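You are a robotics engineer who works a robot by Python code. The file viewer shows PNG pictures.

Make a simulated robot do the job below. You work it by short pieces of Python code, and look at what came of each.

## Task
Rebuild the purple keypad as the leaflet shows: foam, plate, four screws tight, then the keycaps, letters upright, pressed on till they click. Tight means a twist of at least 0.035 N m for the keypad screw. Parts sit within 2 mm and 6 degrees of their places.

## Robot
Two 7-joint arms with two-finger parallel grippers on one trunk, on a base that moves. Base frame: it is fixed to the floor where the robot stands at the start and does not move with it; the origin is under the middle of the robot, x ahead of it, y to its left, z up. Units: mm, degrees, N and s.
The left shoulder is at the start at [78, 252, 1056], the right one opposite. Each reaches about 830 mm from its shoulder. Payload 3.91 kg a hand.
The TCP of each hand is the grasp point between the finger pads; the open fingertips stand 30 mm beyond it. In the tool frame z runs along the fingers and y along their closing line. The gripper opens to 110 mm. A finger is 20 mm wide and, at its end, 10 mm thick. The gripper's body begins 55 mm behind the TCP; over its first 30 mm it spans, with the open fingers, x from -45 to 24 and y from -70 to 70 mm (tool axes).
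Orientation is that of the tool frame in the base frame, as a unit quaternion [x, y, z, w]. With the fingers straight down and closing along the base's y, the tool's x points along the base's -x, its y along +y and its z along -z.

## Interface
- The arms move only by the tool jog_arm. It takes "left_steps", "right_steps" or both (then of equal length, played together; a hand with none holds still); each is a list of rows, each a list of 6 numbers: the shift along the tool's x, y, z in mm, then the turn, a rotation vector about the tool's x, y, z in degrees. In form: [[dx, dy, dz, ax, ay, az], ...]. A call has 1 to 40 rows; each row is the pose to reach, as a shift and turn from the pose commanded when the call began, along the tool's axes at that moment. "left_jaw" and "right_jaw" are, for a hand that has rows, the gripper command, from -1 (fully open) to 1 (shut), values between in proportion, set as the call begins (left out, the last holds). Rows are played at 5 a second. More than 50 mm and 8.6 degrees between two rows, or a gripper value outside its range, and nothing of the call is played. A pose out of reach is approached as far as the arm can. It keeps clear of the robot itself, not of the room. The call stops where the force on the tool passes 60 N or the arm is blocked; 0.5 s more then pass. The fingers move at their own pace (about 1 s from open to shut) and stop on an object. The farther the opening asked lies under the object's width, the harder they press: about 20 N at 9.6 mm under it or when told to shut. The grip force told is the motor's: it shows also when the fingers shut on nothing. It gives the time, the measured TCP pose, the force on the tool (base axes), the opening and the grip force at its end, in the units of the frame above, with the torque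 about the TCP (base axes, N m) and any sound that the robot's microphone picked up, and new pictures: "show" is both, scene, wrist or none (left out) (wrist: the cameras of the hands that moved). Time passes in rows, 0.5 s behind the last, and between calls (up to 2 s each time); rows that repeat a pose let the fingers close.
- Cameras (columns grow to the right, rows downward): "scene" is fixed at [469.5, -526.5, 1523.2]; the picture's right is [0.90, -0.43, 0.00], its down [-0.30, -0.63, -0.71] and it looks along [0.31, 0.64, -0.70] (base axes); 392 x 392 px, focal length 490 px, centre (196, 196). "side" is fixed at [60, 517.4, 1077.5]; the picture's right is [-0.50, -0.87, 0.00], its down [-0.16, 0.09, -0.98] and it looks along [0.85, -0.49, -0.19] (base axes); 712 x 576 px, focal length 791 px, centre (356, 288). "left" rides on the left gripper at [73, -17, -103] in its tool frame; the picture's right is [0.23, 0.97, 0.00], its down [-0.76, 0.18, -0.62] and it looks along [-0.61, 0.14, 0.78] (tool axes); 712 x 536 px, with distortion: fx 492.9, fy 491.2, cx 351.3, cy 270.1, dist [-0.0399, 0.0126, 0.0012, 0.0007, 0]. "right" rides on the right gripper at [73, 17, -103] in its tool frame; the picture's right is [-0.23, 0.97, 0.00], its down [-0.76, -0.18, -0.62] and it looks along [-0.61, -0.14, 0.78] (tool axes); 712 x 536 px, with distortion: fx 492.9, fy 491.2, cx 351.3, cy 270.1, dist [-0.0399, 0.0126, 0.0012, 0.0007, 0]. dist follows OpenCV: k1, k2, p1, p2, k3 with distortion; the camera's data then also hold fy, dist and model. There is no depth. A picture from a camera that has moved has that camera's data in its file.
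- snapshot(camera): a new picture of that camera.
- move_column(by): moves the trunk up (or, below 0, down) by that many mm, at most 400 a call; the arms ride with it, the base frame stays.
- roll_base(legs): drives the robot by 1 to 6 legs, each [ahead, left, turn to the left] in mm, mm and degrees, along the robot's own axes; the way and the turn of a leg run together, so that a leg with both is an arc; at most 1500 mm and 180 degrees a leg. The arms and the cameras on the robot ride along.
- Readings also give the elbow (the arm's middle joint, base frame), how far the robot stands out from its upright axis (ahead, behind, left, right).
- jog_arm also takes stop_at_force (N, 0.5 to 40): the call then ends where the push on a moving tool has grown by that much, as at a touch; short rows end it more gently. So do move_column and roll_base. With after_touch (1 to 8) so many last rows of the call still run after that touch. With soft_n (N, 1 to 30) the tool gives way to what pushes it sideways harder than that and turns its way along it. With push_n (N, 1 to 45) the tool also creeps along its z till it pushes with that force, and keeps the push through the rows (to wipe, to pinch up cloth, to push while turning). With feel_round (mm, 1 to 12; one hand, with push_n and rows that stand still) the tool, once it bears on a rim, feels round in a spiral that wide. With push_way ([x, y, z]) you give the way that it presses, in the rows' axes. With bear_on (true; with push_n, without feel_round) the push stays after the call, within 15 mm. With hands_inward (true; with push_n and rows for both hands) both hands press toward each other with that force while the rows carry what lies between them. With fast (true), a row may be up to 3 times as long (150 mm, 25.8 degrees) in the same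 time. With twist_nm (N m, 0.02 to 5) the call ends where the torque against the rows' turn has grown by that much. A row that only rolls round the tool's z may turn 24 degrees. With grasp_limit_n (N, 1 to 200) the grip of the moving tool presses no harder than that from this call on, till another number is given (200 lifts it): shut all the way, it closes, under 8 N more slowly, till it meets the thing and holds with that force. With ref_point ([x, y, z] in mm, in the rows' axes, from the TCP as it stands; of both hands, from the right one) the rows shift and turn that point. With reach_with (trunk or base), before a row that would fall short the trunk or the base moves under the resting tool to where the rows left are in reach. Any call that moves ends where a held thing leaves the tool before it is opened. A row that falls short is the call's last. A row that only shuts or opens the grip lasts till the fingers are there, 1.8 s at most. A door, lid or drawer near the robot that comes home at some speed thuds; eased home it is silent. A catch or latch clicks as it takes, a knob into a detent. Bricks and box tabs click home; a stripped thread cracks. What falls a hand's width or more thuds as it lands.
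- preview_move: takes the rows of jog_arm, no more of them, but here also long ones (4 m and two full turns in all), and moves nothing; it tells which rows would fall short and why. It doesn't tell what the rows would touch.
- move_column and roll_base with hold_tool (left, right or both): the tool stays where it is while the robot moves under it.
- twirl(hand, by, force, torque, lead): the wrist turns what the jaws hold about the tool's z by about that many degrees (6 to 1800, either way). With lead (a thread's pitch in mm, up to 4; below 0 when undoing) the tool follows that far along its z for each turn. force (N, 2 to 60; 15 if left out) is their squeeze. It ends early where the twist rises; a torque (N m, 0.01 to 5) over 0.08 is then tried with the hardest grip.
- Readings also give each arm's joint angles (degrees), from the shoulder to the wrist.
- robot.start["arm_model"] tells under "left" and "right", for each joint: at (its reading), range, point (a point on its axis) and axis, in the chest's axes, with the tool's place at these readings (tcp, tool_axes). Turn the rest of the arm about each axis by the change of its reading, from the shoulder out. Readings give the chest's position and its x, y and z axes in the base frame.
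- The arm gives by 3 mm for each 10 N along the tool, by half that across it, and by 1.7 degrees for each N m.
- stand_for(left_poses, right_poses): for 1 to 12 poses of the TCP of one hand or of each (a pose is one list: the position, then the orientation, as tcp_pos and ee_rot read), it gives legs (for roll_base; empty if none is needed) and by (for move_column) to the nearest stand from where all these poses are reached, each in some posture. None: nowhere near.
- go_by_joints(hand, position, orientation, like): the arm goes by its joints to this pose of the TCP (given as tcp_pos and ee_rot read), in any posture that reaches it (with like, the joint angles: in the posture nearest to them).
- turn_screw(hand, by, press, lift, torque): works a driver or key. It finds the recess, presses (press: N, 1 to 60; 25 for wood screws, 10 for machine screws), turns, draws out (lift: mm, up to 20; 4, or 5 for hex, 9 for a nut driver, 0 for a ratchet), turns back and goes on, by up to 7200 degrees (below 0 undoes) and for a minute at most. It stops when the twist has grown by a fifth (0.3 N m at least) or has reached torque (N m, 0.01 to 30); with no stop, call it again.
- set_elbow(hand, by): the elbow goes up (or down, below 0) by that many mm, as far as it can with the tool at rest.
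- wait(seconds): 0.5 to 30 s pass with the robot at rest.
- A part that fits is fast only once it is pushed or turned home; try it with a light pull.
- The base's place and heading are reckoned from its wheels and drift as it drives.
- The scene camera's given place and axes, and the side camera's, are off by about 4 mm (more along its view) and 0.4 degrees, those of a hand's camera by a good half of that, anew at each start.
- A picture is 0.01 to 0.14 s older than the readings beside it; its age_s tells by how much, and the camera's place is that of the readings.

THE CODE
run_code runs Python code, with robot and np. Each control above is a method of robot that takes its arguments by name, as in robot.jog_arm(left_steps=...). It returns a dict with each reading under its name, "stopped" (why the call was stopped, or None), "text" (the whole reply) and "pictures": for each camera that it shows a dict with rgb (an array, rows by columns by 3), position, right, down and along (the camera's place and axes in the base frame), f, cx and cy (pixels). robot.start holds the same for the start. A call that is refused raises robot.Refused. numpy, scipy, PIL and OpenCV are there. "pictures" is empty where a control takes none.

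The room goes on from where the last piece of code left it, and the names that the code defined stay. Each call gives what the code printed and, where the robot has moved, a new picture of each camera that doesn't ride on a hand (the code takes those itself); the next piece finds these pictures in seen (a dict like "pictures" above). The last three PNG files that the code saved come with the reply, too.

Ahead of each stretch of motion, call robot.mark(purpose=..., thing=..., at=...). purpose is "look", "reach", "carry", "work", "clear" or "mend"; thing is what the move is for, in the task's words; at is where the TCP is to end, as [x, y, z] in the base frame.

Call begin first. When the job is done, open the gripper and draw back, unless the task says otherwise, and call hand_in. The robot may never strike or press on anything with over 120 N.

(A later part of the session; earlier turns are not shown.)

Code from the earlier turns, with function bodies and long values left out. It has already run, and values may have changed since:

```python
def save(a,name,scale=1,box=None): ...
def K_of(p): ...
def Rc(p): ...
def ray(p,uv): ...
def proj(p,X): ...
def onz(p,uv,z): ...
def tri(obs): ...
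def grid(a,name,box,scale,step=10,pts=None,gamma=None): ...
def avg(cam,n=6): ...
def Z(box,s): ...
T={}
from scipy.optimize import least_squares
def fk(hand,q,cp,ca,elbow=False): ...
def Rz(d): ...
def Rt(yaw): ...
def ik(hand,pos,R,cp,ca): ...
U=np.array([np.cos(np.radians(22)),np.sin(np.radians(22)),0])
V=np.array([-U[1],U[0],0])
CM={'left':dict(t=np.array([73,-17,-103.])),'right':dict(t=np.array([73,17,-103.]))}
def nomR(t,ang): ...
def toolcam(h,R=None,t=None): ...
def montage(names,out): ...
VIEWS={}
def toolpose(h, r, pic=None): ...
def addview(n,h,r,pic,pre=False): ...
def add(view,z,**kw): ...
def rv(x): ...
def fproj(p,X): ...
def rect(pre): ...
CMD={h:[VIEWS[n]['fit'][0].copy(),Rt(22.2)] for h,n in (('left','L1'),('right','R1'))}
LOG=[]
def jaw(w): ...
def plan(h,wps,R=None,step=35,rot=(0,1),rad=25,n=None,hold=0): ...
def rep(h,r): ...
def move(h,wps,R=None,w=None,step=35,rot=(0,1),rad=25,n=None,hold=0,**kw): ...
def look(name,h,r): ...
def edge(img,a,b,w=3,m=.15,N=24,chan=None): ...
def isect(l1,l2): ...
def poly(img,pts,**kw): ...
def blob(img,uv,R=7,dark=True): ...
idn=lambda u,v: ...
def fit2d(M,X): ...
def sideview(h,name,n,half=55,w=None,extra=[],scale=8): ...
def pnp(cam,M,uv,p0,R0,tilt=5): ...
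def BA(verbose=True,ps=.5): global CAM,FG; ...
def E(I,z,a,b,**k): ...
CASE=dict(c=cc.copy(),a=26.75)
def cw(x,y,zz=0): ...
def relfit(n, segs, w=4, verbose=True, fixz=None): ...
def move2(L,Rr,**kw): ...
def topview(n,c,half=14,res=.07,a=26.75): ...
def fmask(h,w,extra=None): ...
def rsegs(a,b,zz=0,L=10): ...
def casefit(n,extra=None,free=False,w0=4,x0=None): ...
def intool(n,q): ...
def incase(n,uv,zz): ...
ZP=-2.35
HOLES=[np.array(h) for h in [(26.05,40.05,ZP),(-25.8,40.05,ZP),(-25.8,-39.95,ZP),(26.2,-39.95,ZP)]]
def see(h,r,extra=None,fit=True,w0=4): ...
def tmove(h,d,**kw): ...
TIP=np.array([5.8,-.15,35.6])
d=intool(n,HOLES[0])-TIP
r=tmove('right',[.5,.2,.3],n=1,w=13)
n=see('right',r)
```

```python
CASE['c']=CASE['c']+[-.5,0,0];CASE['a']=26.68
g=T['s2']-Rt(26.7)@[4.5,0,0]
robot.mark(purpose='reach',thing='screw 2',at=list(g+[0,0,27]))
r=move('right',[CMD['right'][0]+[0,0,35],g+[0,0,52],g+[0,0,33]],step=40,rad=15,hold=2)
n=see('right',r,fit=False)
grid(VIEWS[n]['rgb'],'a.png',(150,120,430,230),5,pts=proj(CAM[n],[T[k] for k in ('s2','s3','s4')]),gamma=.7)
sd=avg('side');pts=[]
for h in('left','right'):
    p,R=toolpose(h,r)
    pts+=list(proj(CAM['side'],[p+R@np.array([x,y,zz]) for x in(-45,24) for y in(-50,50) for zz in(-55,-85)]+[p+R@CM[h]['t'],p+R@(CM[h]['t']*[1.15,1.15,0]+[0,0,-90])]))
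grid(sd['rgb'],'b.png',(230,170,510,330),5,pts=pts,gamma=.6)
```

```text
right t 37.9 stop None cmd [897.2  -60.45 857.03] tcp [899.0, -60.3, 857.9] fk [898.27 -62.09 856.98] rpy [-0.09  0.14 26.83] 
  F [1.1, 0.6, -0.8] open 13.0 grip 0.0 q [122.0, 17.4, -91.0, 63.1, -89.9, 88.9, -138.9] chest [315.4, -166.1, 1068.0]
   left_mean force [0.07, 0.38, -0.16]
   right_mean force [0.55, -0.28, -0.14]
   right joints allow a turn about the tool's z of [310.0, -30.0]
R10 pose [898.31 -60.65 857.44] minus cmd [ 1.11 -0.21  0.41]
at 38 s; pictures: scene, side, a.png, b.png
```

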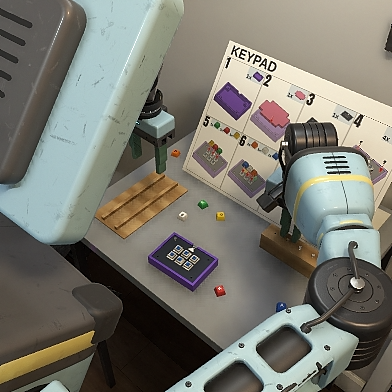

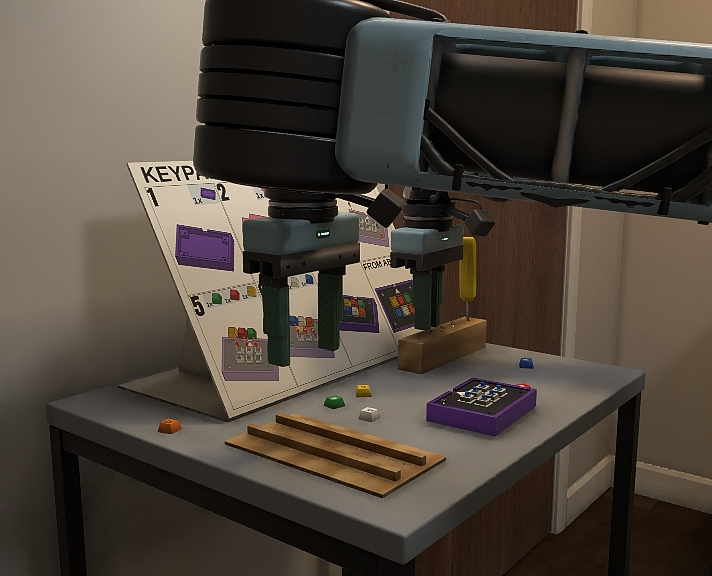

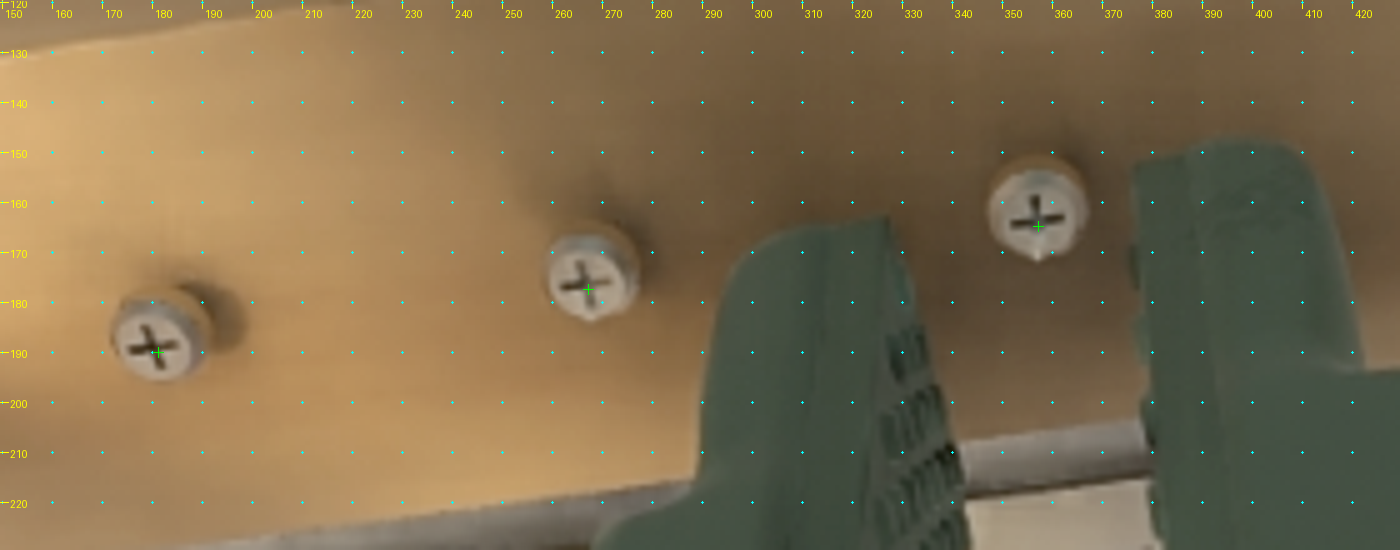

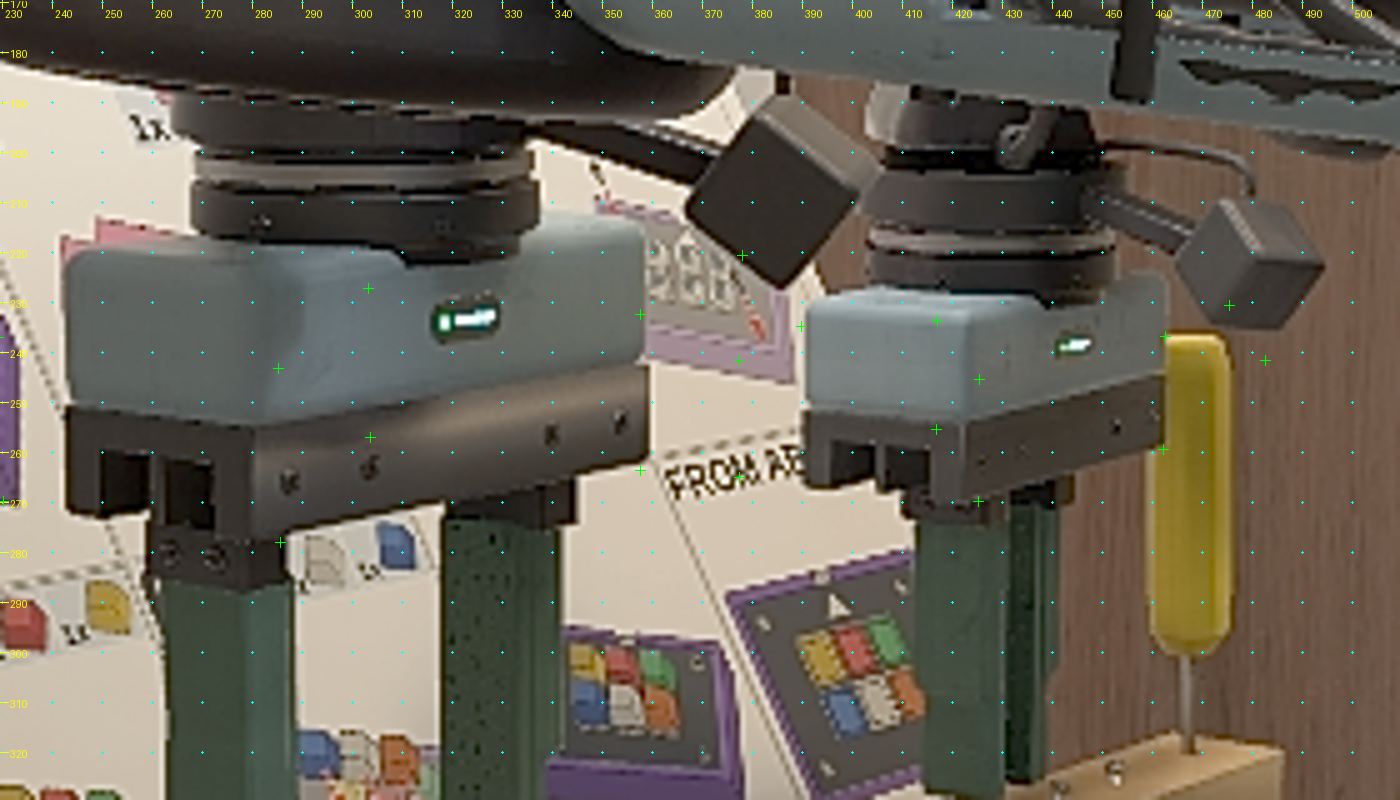

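```python
def ptfit(n,pts,uvs,zs=.7):
    cam=CAM[n]
    s=least_squares(lambda x:np.r_[np.concatenate([fproj(cam,np.array(q)+x)-u for q,u in zip(pts,uvs)])/.3,x[2]/zs],np.zeros(3))
    v=VIEWS[n];print('shift',s.x,'res',s.fun*.3,'true-cmd',v['R'].T@(v['p']-s.x-v['cmd'][0]));return [v['R'].T@(np.array(q)+s.x-v['p']) for q in pts]
zz=Z((150,120),5)
q=ptfit(n,[T[k] for k in('s2','s3','s4')],[zz(1037,219),zz(585,284),zz(152,347)]);print(q[0])
def pickscrew(q,dx,depth=26.0):
    r=tmove('right',[(q[0]-dx)*.7,q[1],q[2]-depth],n=2,hold=1)
    r=move('right',[CMD['right'][0]],w=0,grasp_limit_n=12)
    return r
r=pickscrew(q[0],5.5)
n=see('right',r,fit=False);I=VIEWS[n]['rgb']
q=ptfit(n,[T[k] for k in('s2','s3','s4')],[blob(I,fproj(CAM[n],T[k])+[0,-1],6) for k in('s2','s3','s4')]);print(q[0])
TIP=q[0]+[0,0,10.2]
def toh(i,yaw=26.7,name='',up=5):
    R=Rt(yaw);g=cw(*HOLES[i])+[0,0,up]-R@TIP
    robot.mark(purpose='carry',thing=name,at=list(g-[0,0,up+3]))
    tmove('right',[0,0,-9],n=2)
    p=CMD['right'][0]
    r=move('right',[p+[0,0,12]-30*U,g+[0,0,20],g],R,step=40,rad=15,rot=(.3,.9),hold=3)
    n=see('right',r);print('hole-tip',intool(n,HOLES[i])-TIP)
    grid(VIEWS[n]['rgb'],'a.png',(325,130,385,205),12,step=5,gamma=.55,pts=proj(toolcam('right'),[intool(n,HOLES[i]),TIP,TIP-[0,0,10.2]]))
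    grid(VIEWS[n]['rgb'],'b.png',(0,0,712,400),1.5,step=50,gamma=.7)
    return r,n
if 4<r['right_opening']<6.5: r,n=toh(3,name='screw 2')
```

```text
shift [-0.64 -0.27  0.49] res [-0.04  0.16 -0.03 -0.12  0.07 -0.06  0.21] true-cmd [-1.59 -0.74  0.08]
[ 6.01  0.8  32.93]
right t 38.7 stop None cmd [896.52 -59.9  850.1 ] tcp [896.4, -60.2, 850.2] fk [896.87 -60.77 851.05] rpy [-0.09 -0.02 26.79] 
  F [0.6, 0.1, 0.7] open 13.0 grip 0.2 q [121.5, 17.4, -91.2, 63.5, -90.3, 88.2, -138.4] chest [315.5, -166.1, 1068.0]
   right joints allow a turn about the tool's z of [310.0, -30.0]
right t 39.4 stop None cmd [896.52 -59.9  850.1 ] tcp [896.6, -60.6, 850.4] fk [896.25 -60.84 851.04] rpy [-0.12  0.02 26.84] 
  F [1.5, -0.8, 1.2] open 5.2 grip 11.6 q [121.5, 17.4, -91.2, 63.6, -90.3, 88.3, -138.4] chest [315.5, -166.1, 1068.0]
   left_mean force [0.23, 0.01, -0.2]
   right_mean force [0.11, -0.2, 0.21]
   right joints allow a turn about the tool's z of [310.0, -30.0]
R11 pose [895.91 -60.62 850.85] minus cmd [-0.61 -0.72  0.75]
shift [-1.75 -0.49  1.63] res [-0.54  0.51  0.82 -0.2  -0.28 -0.39  0.7 ] true-cmd [-0.91 -0.71  0.88]
[ 5.05 -0.02 25.19]
right t 40.2 stop None cmd [896.52 -59.9  859.1 ] tcp [896.2, -60.0, 861.1] fk [895.37 -60.48 859.87] rpy [-0.08  0.03 26.83] 
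  F [-0.3, -0.4, -0.4] open 5.2 grip 12.1 q [122.2, 17.5, -90.8, 63.9, -89.9, 89.1, -138.2] chest [315.5, -166.0, 1068.0]
   right joints allow a turn about the tool's z of [310.0, -30.0]
right t 42.1 stop None cmd [749.89 -23.44 838.68] tcp [750.7, -23.7, 841.0] fk [751.15 -23.63 839.88] rpy [-0.04  0.01 26.86] 
  F [-0.3, 0.1, -0.8] open 5.2 grip 11.7 q [121.6, 17.0, -93.2, 91.2, -91.0, 86.5, -110.4] chest [316.6, -165.1, 1067.0]
   left_mean force [-0.19, 0.06, 0.07]
   right_mean force [0.07, -0.11, 0.16]
   right joints allow a turn about the tool's z of [280.0, -60.0]
R12 pose [750.49 -23.56 839.92] minus cmd [ 0.6  -0.12  1.25]
R12 case shift [-0.22  0.24  0.43 -0.  ] n 19 rms 0.20406239338297671
  true-cmd (tool axes) [-0.57 -0.7  -0.82]
hole-tip [0.56 0.74 5.82]
at 42 s; pictures: scene, side, a.png, b.png
```

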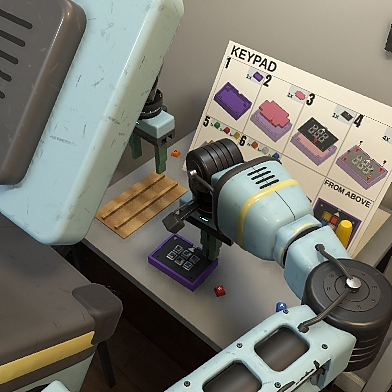

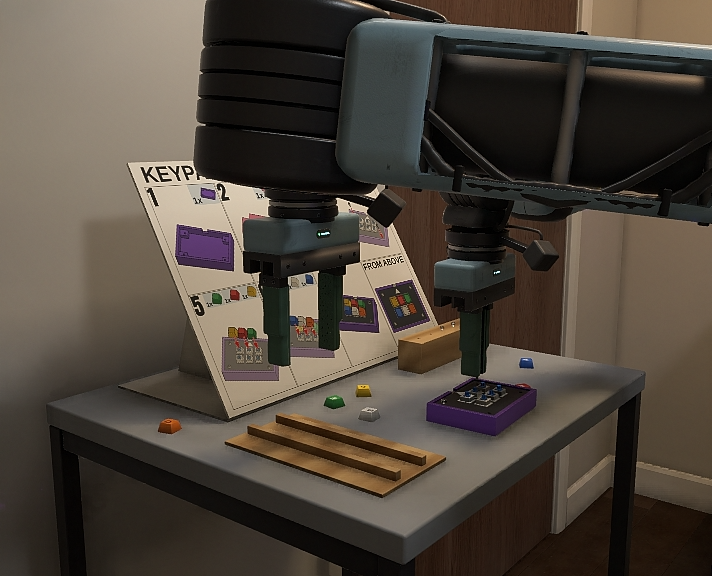

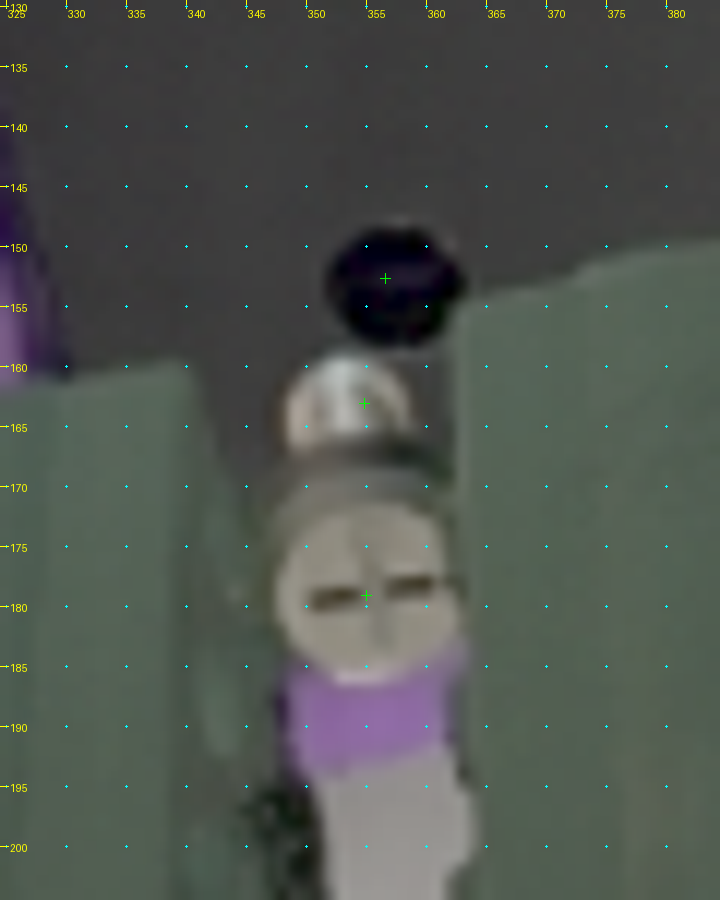

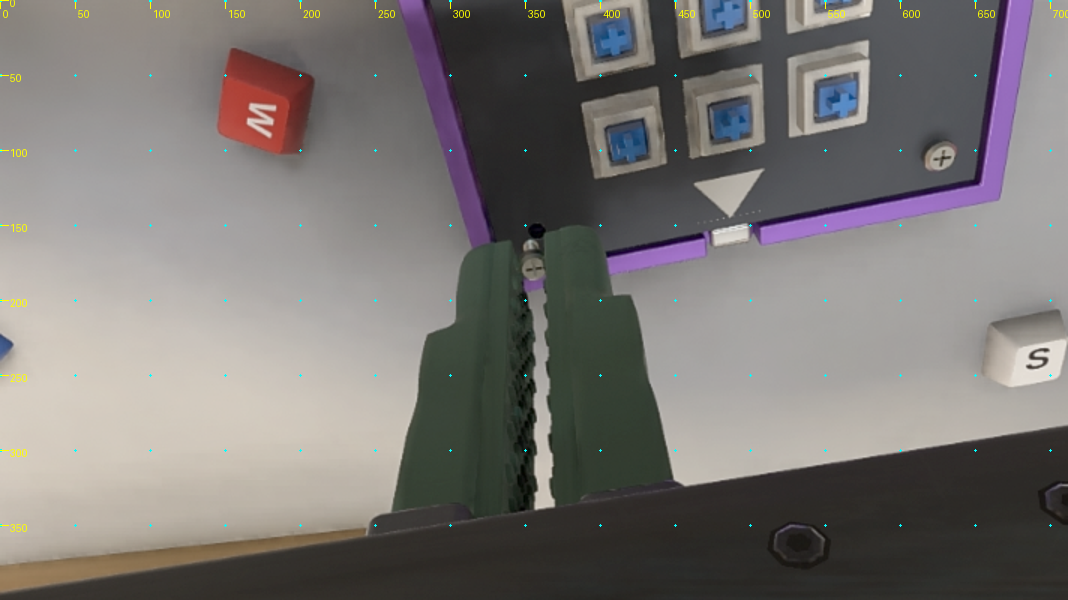

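```python
TIP=onz(toolcam('right'),(353.4,163.7),36.0)
HOLES[3]=incase(n,(357.4,153.4),ZP);print(HOLES[3],TIP)
d=intool(n,HOLES[3])-TIP;print(d)
def tipshot(n,i): grid(VIEWS[n]['rgb'],'a.png',(325,130,385,205),10,step=5,gamma=.55,pts=proj(toolcam('right'),[intool(n,HOLES[i]),TIP]))
r=tmove('right',[d[0]*.8,d[1],d[2]-1.5],n=2,hold=1)
n=see('right',r);d=intool(n,HOLES[3])-TIP;print('hole-tip',d);tipshot(n,3)
sd=sideview('right','b.png',n,half=20,scale=14,extra=[VIEWS[n]['p']+VIEWS[n]['R']@TIP])
```

```text
[ 26.49 -39.77  -2.35] [ 4.66 -0.56 36.  ]
[0.66 1.46 5.21]
right t 42.9 stop None cmd [748.76 -22.37 834.97] tcp [749.6, -22.2, 833.6] fk [750.04 -22.99 835.07] rpy [-0.1  -0.02 26.83] 
  F [0.2, -0.5, 0.9] open 5.2 grip 11.2 q [121.2, 16.8, -93.5, 91.2, -91.5, 86.2, -110.1] chest [316.6, -165.1, 1067.0]
   right joints allow a turn about the tool's z of [280.0, -60.0]
R13 pose [749.32 -22.59 834.47] minus cmd [ 0.56 -0.22 -0.5 ]
R13 case shift [-0.52  0.56 -0.79  0.06] n 17 rms 0.168063284438339
  true-cmd (tool axes) [-0.61 -1.18 -0.3 ]
hole-tip [0.16 0.55 0.98]
at 43 s; pictures: scene, side, a.png, b.png
```

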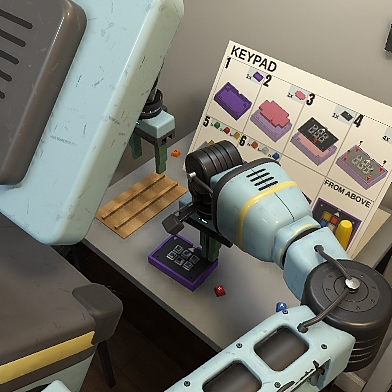

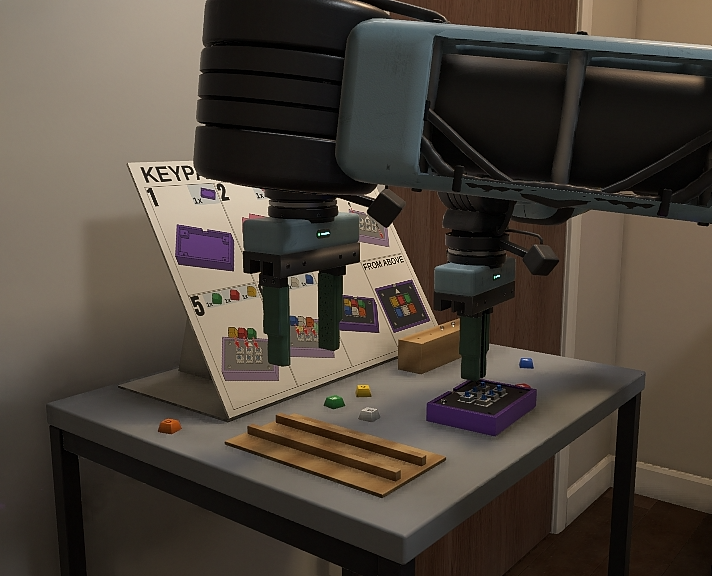

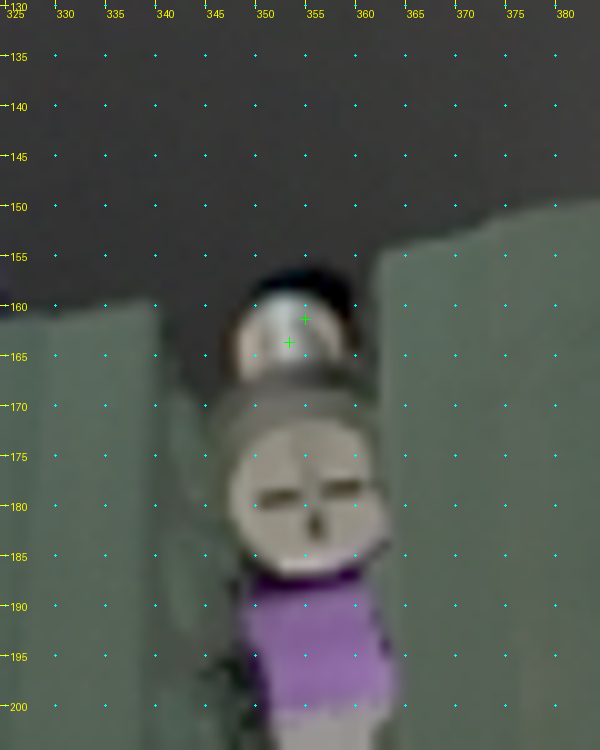

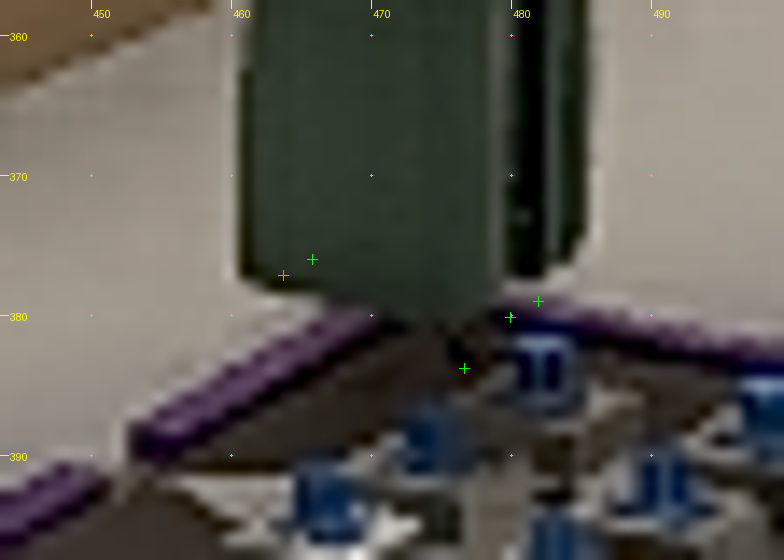

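```python
def rowsmove(h,rows,w=None,**kw):
    a={h+'_steps':[[float(x) for x in (list(q)+[0,0,0])[:6]] for q in rows]}
    if w is not None:a[h+'_jaw']=jaw(w)
    r=robot.jog_arm(**a,**kw);l=np.array(a[h+'_steps'][-1])
    R=CMD[h][1]@rv(l[3:])
    CMD[h]=[toolpose(h,r)[0],R] if (r['stopped'] or 'push_n' in kw) else [CMD[h][0]+CMD[h][1]@l[:3],R]
    LOG.append((h,CMD[h][0].copy(),R,r));rep(h,r);return r
def insert(d,i):
    dz=intool(n,HOLES[i])[2]+ZP-30.4
    return rowsmove('right',[[d[0],d[1],.2],[d[0],d[1],.8],[d[0],d[1],dz*.6],[d[0],d[1],dz],[d[0],d[1],dz]])
r=insert([.2,.5],3)
n=see('right',r);d=intool(n,HOLES[3])-TIP;print('hole-tip',d);tipshot(n,3)
```

```text
right t 43.9 stop None cmd [748.36 -22.01 830.74] tcp [748.5, -22.5, 831.2] fk [748.83 -22.53 830.13] rpy [-0.   -0.01 26.84] 
  F [-0.8, 0.6, 1.1] open 5.2 grip 12.0 q [120.7, 16.7, -93.7, 91.2, -91.9, 85.8, -110.0] chest [316.6, -165.2, 1067.0]
   right joints allow a turn about the tool's z of [280.0, -60.0]
R14 pose [748.15 -22.38 830.78] minus cmd [-0.21 -0.36  0.04]
R14 case shift [-0.78  1.11  0.12  0.43] n 19 rms 0.19514413506605438
  true-cmd (tool axes) [ 0.16 -1.57  0.08]
hole-tip [-1.08  0.55 -3.62]
at 44 s; pictures: scene, side, a.png
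```

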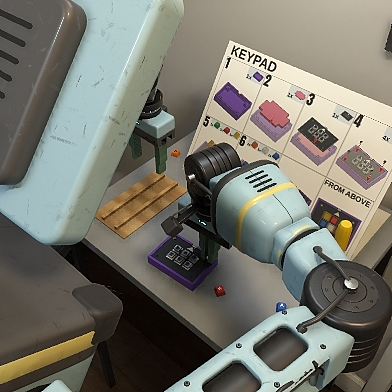

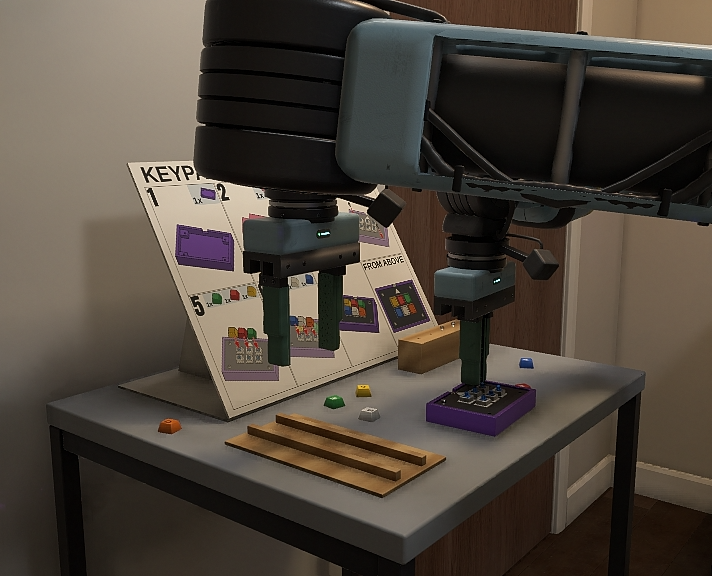

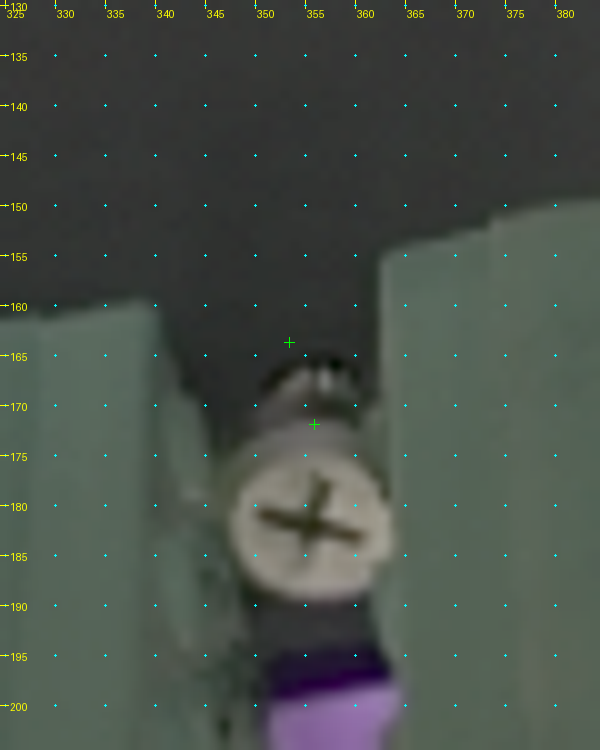

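```python
robot.mark(purpose='clear',thing='screw 2',at=list(CMD['right'][0]+[0,0,30]))
r=rowsmove('right',[[0,0,-.4]],w=13)
n=see('right',r);print(intool(n,HOLES[3]))
def heads(n,name='a.png',ids=range(4),sc=9):
    ims=[]
    for i in ids:
        pts=[fproj(toolcam(VIEWS[n]['h']),intool(n,np.array([np.sign(HOLES[i][0])*26,np.sign(HOLES[i][1])*40,ZP+hh]))) for hh in(0,2,4,6,8)]
        u,v=pts[2].astype(int)
        if 5<u<707 and 5<v<380: grid(VIEWS[n]['rgb'],'t%d.bmp'%i,(u-22,v-22,u+22,v+22),sc,step=50,gamma=.6,pts=pts);ims.append('t%d.bmp'%i);print('head',i)
    montage(ims,name)
heads(n)
g=T['s3']-Rt(112.7)@[3,0,0]
for like in ([122,20,-91,65,-90,89,135],):
    print(ik('right',g+[0,0,27],Rt(26.7),r['chest position'],r['chest axes']))
p0,R0=CMD['right']
rows=[list(R0.T@np.array([0,0,45]))+[0,0,0],list(R0.T@np.array([30,-20,50]))+[0,0,140],list(R0.T@np.array([70,-40,50]))+[0,0,274],list(R0.T@(g+[0,0,50]-p0))+[0,0,274],list(R0.T@(g+[0,0,27]-p0))+[0,0,274]]
print(robot.preview_move(right_steps=[[float(x) for x in q] for q in rows])['text'])
```

```text
right t 44.5 stop None cmd [748.36 -22.01 831.14] tcp [748.5, -22.4, 831.2] fk [749.19 -22.34 830.85] rpy [-0.01 -0.05 26.84] 
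  F [0.6, 0.9, -0.6] open 12.8 grip 0.1 q [120.8, 16.7, -93.7, 91.2, -91.9, 85.8, -110.0] chest [316.6, -165.1, 1067.0]
   right joints allow a turn about the tool's z of [280.0, -60.0]
R15 pose [748.26 -22.27 831.01] minus cmd [-0.09 -0.25 -0.14]
R15 case shift [-0.54  1.14  0.32  0.42] n 19 rms 0.1887262833727623
  true-cmd (tool axes) [ 0.24 -1.44  0.46]
[ 3.54 -0.15 32.39]
head 0
head 3
(array([ 125.12,   21.48,  -97.56,   67.47,  -85.26,   84.79, -138.84]), np.float64(0.002841874373666267), array([ 759.84, -357.91, 1066.49]))
every row is in reach
at 45 s; pictures: scene, side, a.png
```

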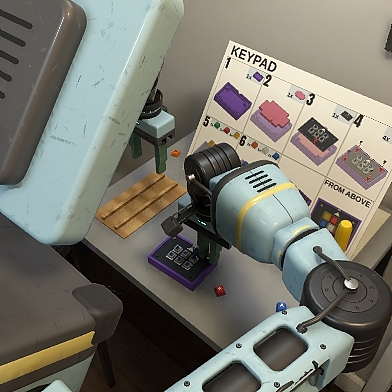

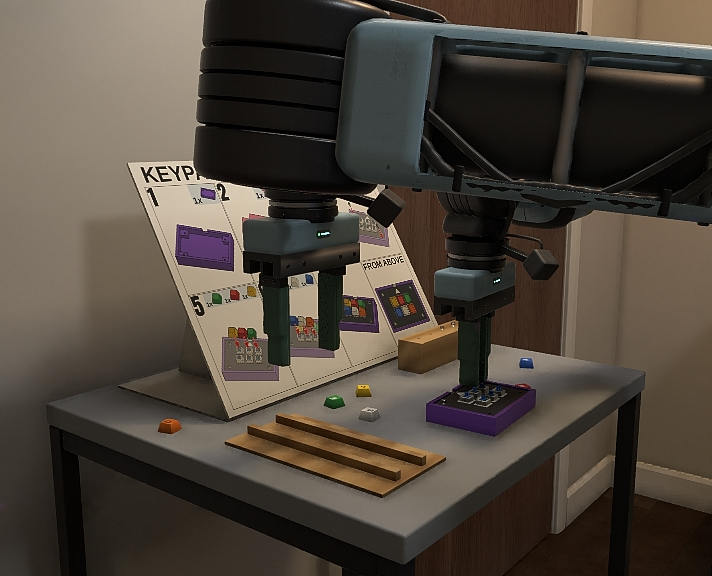

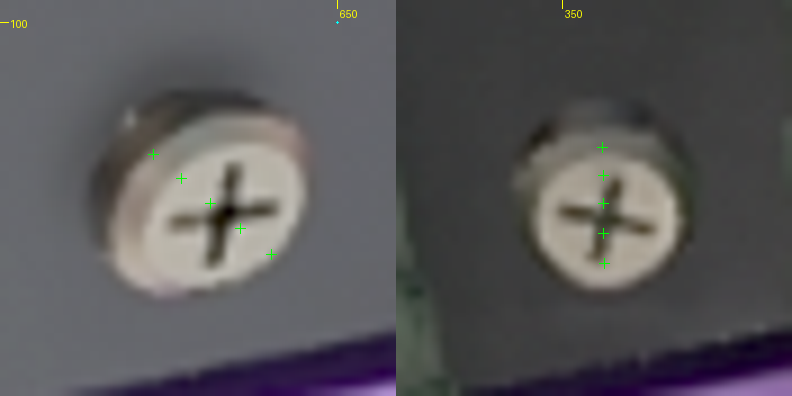

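```python
CASE['c']=CASE['c']+[-.2,.7,0];CASE['a']=27.08
HOLES=[np.array(h,float) for h in [(26,40,ZP),(-25.9,40,ZP),(-25.9,-39.9,ZP),(26,-40,ZP)]]
Y3=-67.3
g=T['s3']-Rt(Y3)@[4,0,0]
robot.mark(purpose='reach',thing='screw 3',at=list(g+[0,0,27]))
r=move('right',[CMD['right'][0]+[0,0,38],g+[0,0,54],g+[0,0,33]],Rt(Y3),step=40,rad=15,rot=(.12,.82),hold=2)
n=see('right',r,fit=False)
grid(VIEWS[n]['rgb'],'a.png',(250,0,470,300),3.5,pts=proj(CAM[n],[T[k] for k in ('s3','s4')]+[T[k]-[0,0,4.4] for k in ('s1','s2')]),gamma=.7)
```

```text
right t 48.4 stop None cmd [905.56 -92.03 857.04] tcp [906.2, -92.3, 857.5] fk [904.59 -90.82 857.11] rpy [ -0.12  -0.24 -67.12] 
  F [0.5, 0.8, 0.3] open 12.8 grip 0.1 q [122.6, 22.4, -92.2, 67.7, -89.2, 88.3, -45.4] chest [315.7, -164.3, 1068.6]
   left_mean force [-0.33, -0.1, -0.33]
   right_mean force [-0.55, 0.21, -0.09]
   right joints allow a turn about the tool's z of [220.0, -120.0]
R16 pose [905.26 -91.42 857.05] minus cmd [-0.3   0.61  0.01]
at 48 s; pictures: scene, side, a.png
```

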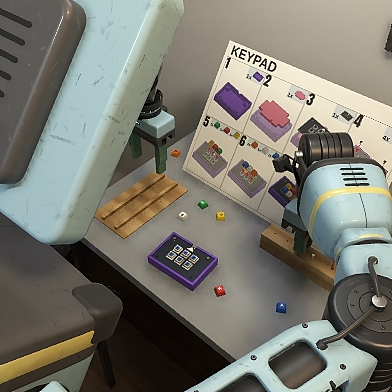

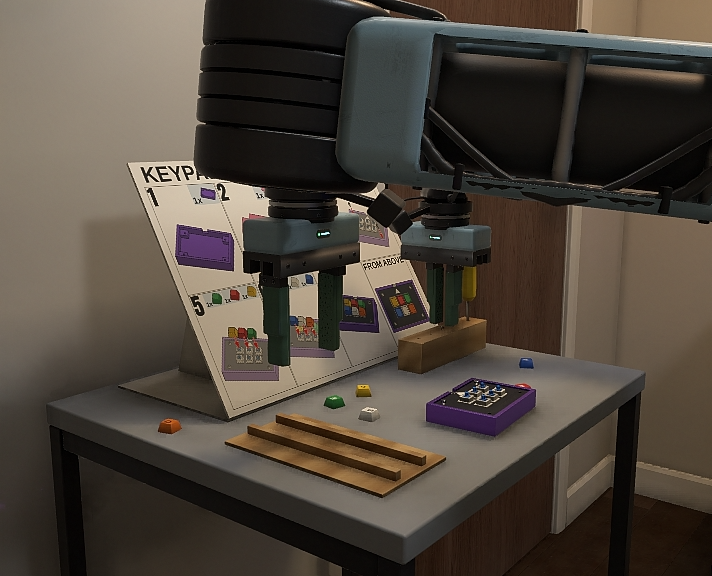

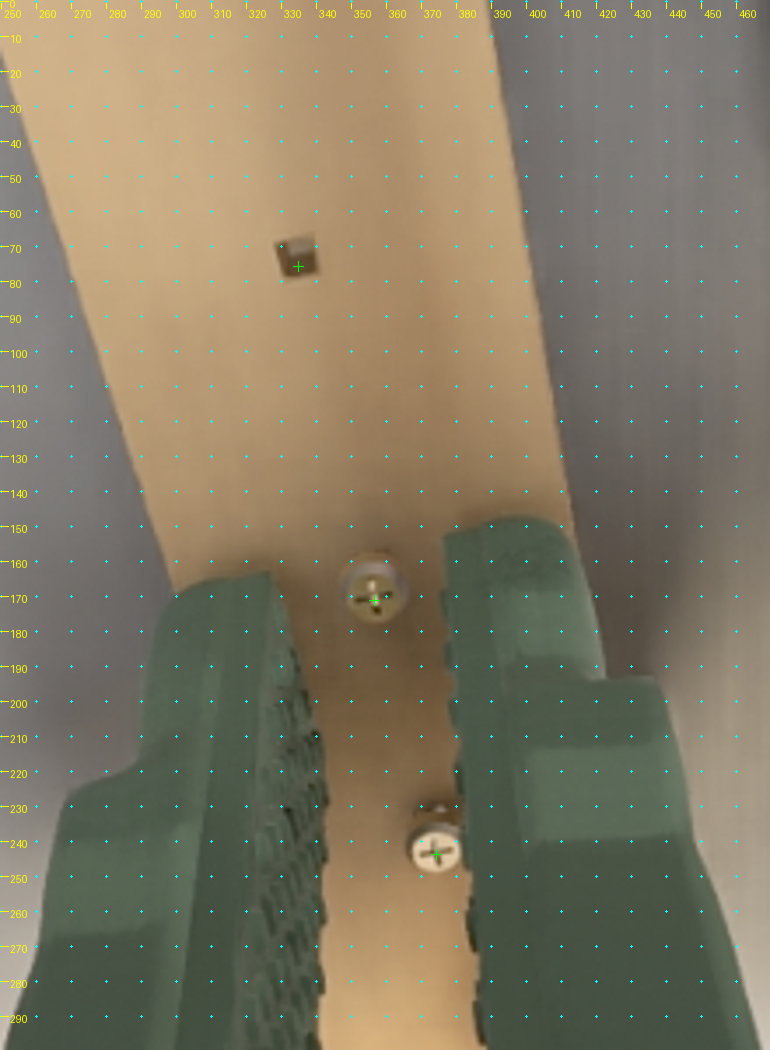

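```python
zz=Z((250,0),3.5)
q=ptfit(n,[T['s3'],T['s4'],T['s2']-[0,0,4.4]],[zz(374,597),zz(436,853),zz(297,256)],zs=.4);print(q[0])
r=pickscrew(q[0],4.0,26.2)
n=see('right',r,fit=False);I=VIEWS[n]['rgb']
grid(I,'c.png',(310,70,400,280),4,pts=proj(CAM[n],[T[k] for k in ('s3','s4')]+[T[k]-[0,0,4.4] for k in ('s1','s2')]),gamma=.7)
TIP=np.array([4.0,-.1,36.2])
def toh(i,yaw=26.7,name='',up=5,away=-30*U):
    R=Rt(yaw);g=cw(*HOLES[i])+[0,0,up]-R@TIP
    robot.mark(purpose='carry',thing=name,at=list(g-[0,0,up+3]))
    p=CMD['right'][0]
    CMD['right'][0]=p+[0,0,8];rows,_,_=plan('right',[p+[0,0,20]+away,g+[0,0,20],g],R,step=40,rad=15,rot=(.35,.9),hold=3);CMD['right'][0]=p
    r=rowsmove('right',[[0,0,-3],[0,0,-8]]+[np.array(q)+[0,0,-8,0,0,0] for q in rows])
    n=see('right',r);print('hole-tip',intool(n,HOLES[i])-TIP)
    grid(VIEWS[n]['rgb'],'a.png',(325,130,385,205),12,step=5,gamma=.55,pts=proj(toolcam('right'),[intool(n,HOLES[i]),TIP,TIP-[0,0,10.2]]))
    grid(VIEWS[n]['rgb'],'b.png',(0,0,712,400),1.5,step=50,gamma=.7)
    return r,n
if 4<r['right_opening']<6.5: r,n=toh(2,yaw=27.08-90,name='screw 3',away=-30*U+10*V)
```

```text
shift [-0.27  0.96  0.97] res [-0.13 -0.3   0.13 -0.37  0.01  0.48  0.73] true-cmd [-0.31 -0.16  0.95]
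[ 4.45  0.25 32.03]
right t 49.1 stop None cmd [905.67 -91.65 851.21] tcp [905.6, -90.5, 850.0] fk [905.55 -90.34 850.25] rpy [ -0.15  -0.3  -67.16] 
  F [0.3, 0.0, -0.5] open 12.8 grip 0.2 q [122.0, 22.2, -92.4, 67.3, -89.6, 87.7, -45.5] chest [315.8, -164.3, 1068.6]
   right joints allow a turn about the tool's z of [220.0, -120.0]
right t 50.0 stop None cmd [905.67 -91.65 851.21] tcp [905.6, -90.5, 850.1] fk [905.53 -90.35 850.25] rpy [ -0.07  -0.31 -67.16] 
  F [-1.0, 0.3, 0.5] open 4.9 grip 20.0 q [122.0, 22.2, -92.4, 67.3, -89.6, 87.7, -45.5] chest [315.8, -164.3, 1068.6]
   left_mean force [0.28, -0.03, 0.01]
   right_mean force [-0.01, -0.3, -0.06]
   right joints allow a turn about the tool's z of [220.0, -120.0]
R17 pose [905.37 -90.6  850.22] minus cmd [-0.3   1.05 -0.99]
right t 52.7 stop None cmd [700.85 -51.93 839.49] tcp [700.2, -50.9, 839.7] fk [700.89 -50.92 838.75] rpy [  0.08  -0.17 -63.18] 
  F [1.1, 0.9, -0.5] open 4.9 grip 12.2 q [122.3, 20.8, -94.8, 105.0, -91.6, 85.4, -10.3] chest [315.7, -164.3, 1068.8]
   left_mean force [0.08, 0.22, 0.11]
   right_mean force [0.0, -0.13, -0.09]
   right joints allow a turn about the tool's z of [180.0, -160.0]
R18 pose [700.11 -51.05 839.21] minus cmd [-0.75  0.88 -0.28]
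R18 case shift [-0.44  0.94  0.51  0.12] n 20 rms 0.35131457336223343
  true-cmd (tool axes) [ 0.08 -0.31  0.78]
hole-tip [-0.02  0.31  4.21]
at 53 s; pictures: scene, side, c.png, a.png, b.png
```

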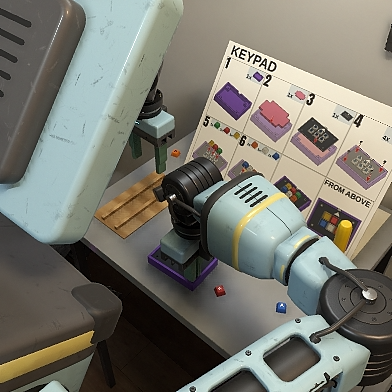

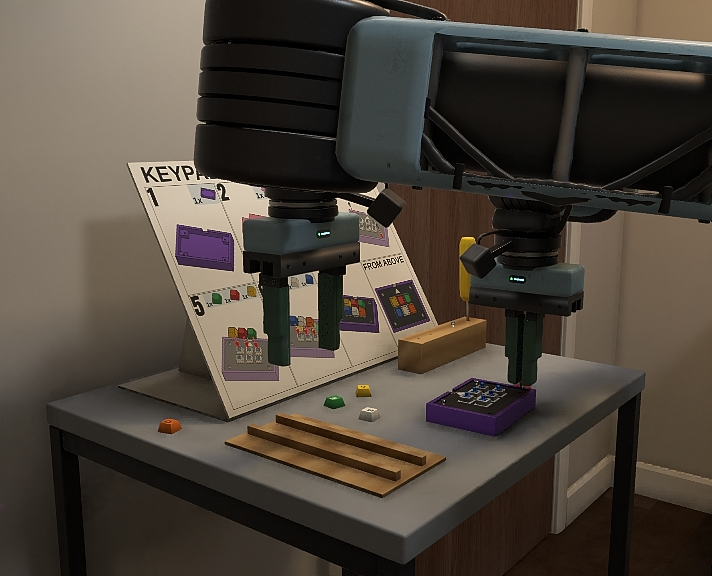

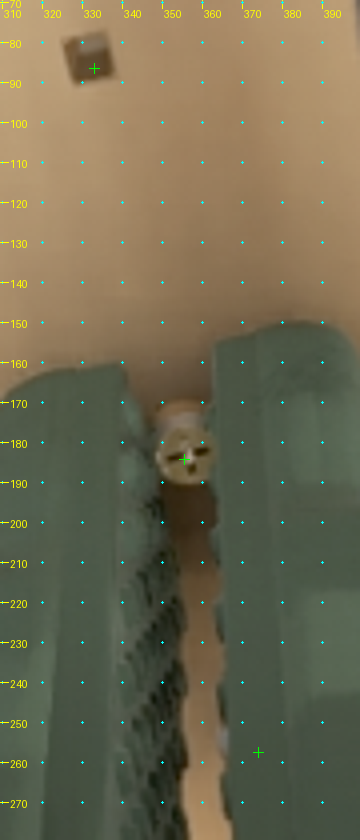

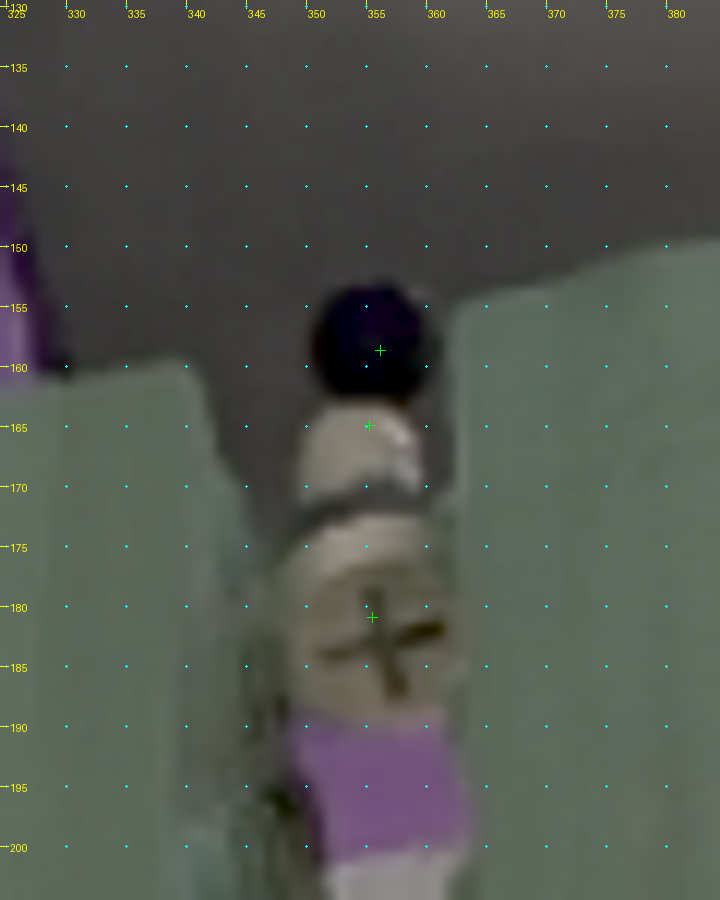

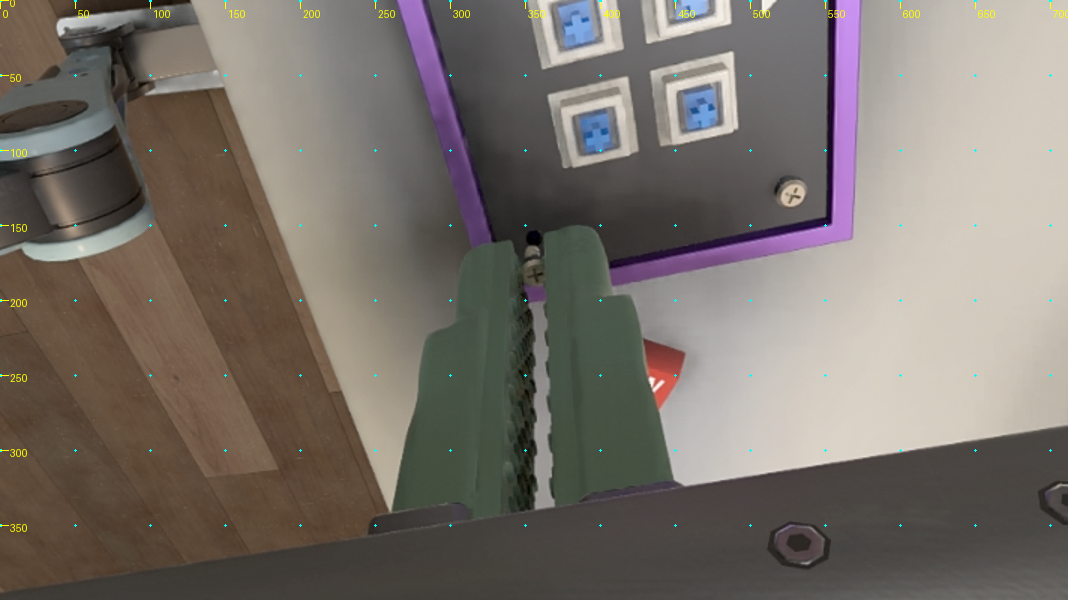

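```python
TIP=onz(toolcam('right'),(354.6,167.8),35.6)
HOLES[2]=incase(n,(355.4,158.2),ZP);print(HOLES[2],TIP)
d=intool(n,HOLES[2])-TIP;print(d)
r=tmove('right',[d[0]*.9,d[1],d[2]-1.5],n=2,hold=1)
n=see('right',r);d=intool(n,HOLES[2])-TIP;print('hole-tip',d);tipshot(n,2)
```

```text
[-26.11 -39.66  -2.35] [ 3.41 -0.47 35.6 ]
[0.81 0.47 4.81]
right t 53.4 stop None cmd [700.94 -51.06 836.18] tcp [700.3, -50.6, 835.5] fk [701.31 -50.57 835.55] rpy [  0.02  -0.17 -63.18] 
  F [0.7, 0.1, 0.2] open 4.9 grip 12.7 q [122.0, 20.7, -95.0, 104.7, -91.8, 85.2, -10.5] chest [315.7, -164.3, 1068.8]
   right joints allow a turn about the tool's z of [180.0, -160.0]
R19 pose [700.78 -50.62 835.49] minus cmd [-0.16  0.44 -0.69]
R19 case shift [-0.57  0.52 -1.47  0.22] n 19 rms 0.3386323176048032
  true-cmd (tool axes) [-0.26  0.34 -0.77]
hole-tip [ 0.37 -0.52  3.06]
at 53 s; pictures: scene, side, a.png
```

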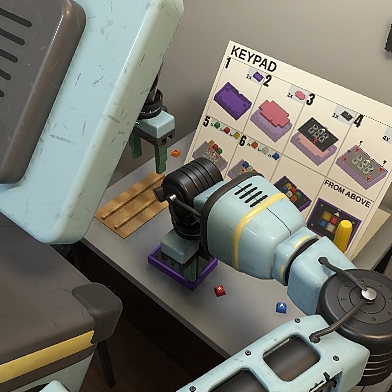

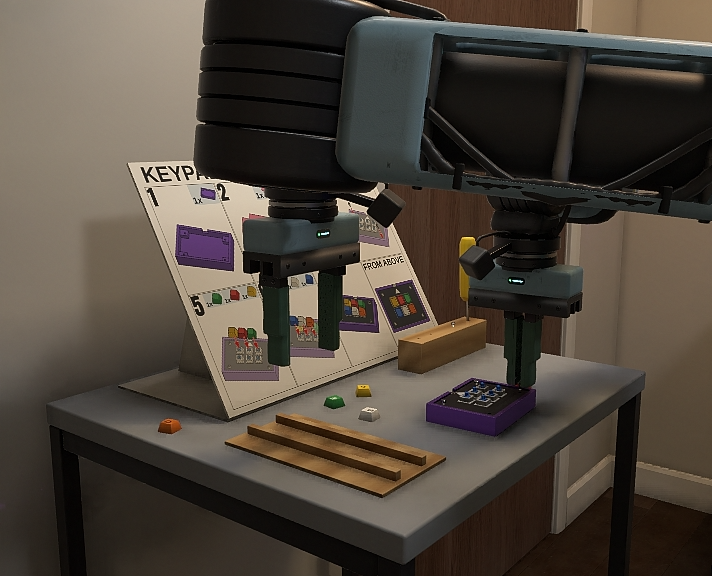

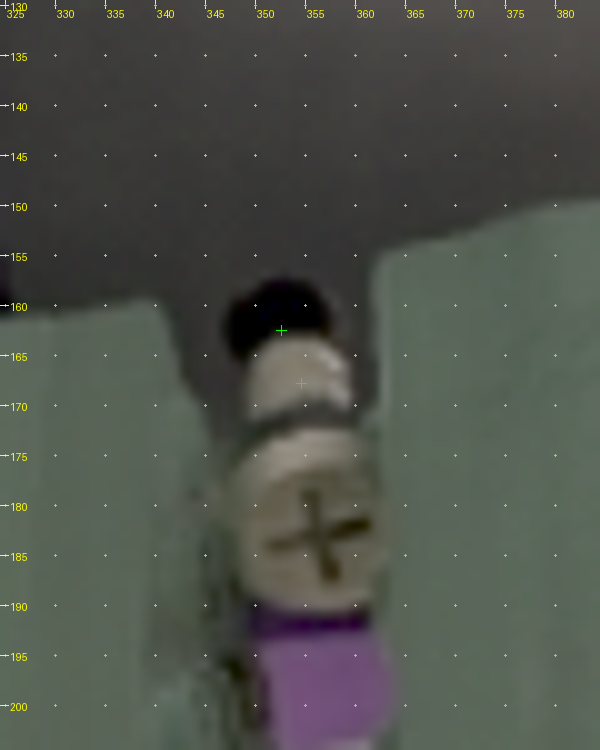

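```python
d=onz(toolcam('right'),(352.3,162.3),37.7)-TIP;print(d)
r=tmove('right',[d[0],d[1]-.1,1.0],n=1,hold=1)
n=see('right',r);q=intool(n,HOLES[2]);d=onz(toolcam('right'),fproj(toolcam('right'),q),36.6)-TIP;print('hole-tip',q-TIP,d);tipshot(n,2)
sd=sideview('right','b.png',n,half=20,scale=14,extra=[VIEWS[n]['p']+VIEWS[n]['R']@TIP])
```

```text
[ 0.96 -0.51  2.1 ]
right t 54.0 stop None cmd [699.96 -50.48 835.18] tcp [700.5, -49.4, 835.3] fk [699.87 -49.61 835.57] rpy [  0.06  -0.18 -63.17] 
  F [0.7, -0.5, 0.6] open 4.9 grip 12.3 q [122.0, 20.5, -95.0, 104.8, -91.9, 85.2, -10.2] chest [315.7, -164.3, 1068.8]
   right joints allow a turn about the tool's z of [180.0, -160.0]
R20 pose [699.87 -49.79 835.39] minus cmd [-0.1   0.69  0.21]
R20 case shift [-0.33  1.11 -0.04  0.08] n 20 rms 0.3513678175693558
  true-cmd (tool axes) [-0.48  0.02 -0.25]
hole-tip [-0.31  0.28  1.54] [-0.04  0.34  1.  ]
at 54 s; pictures: scene, side, a.png, b.png
```

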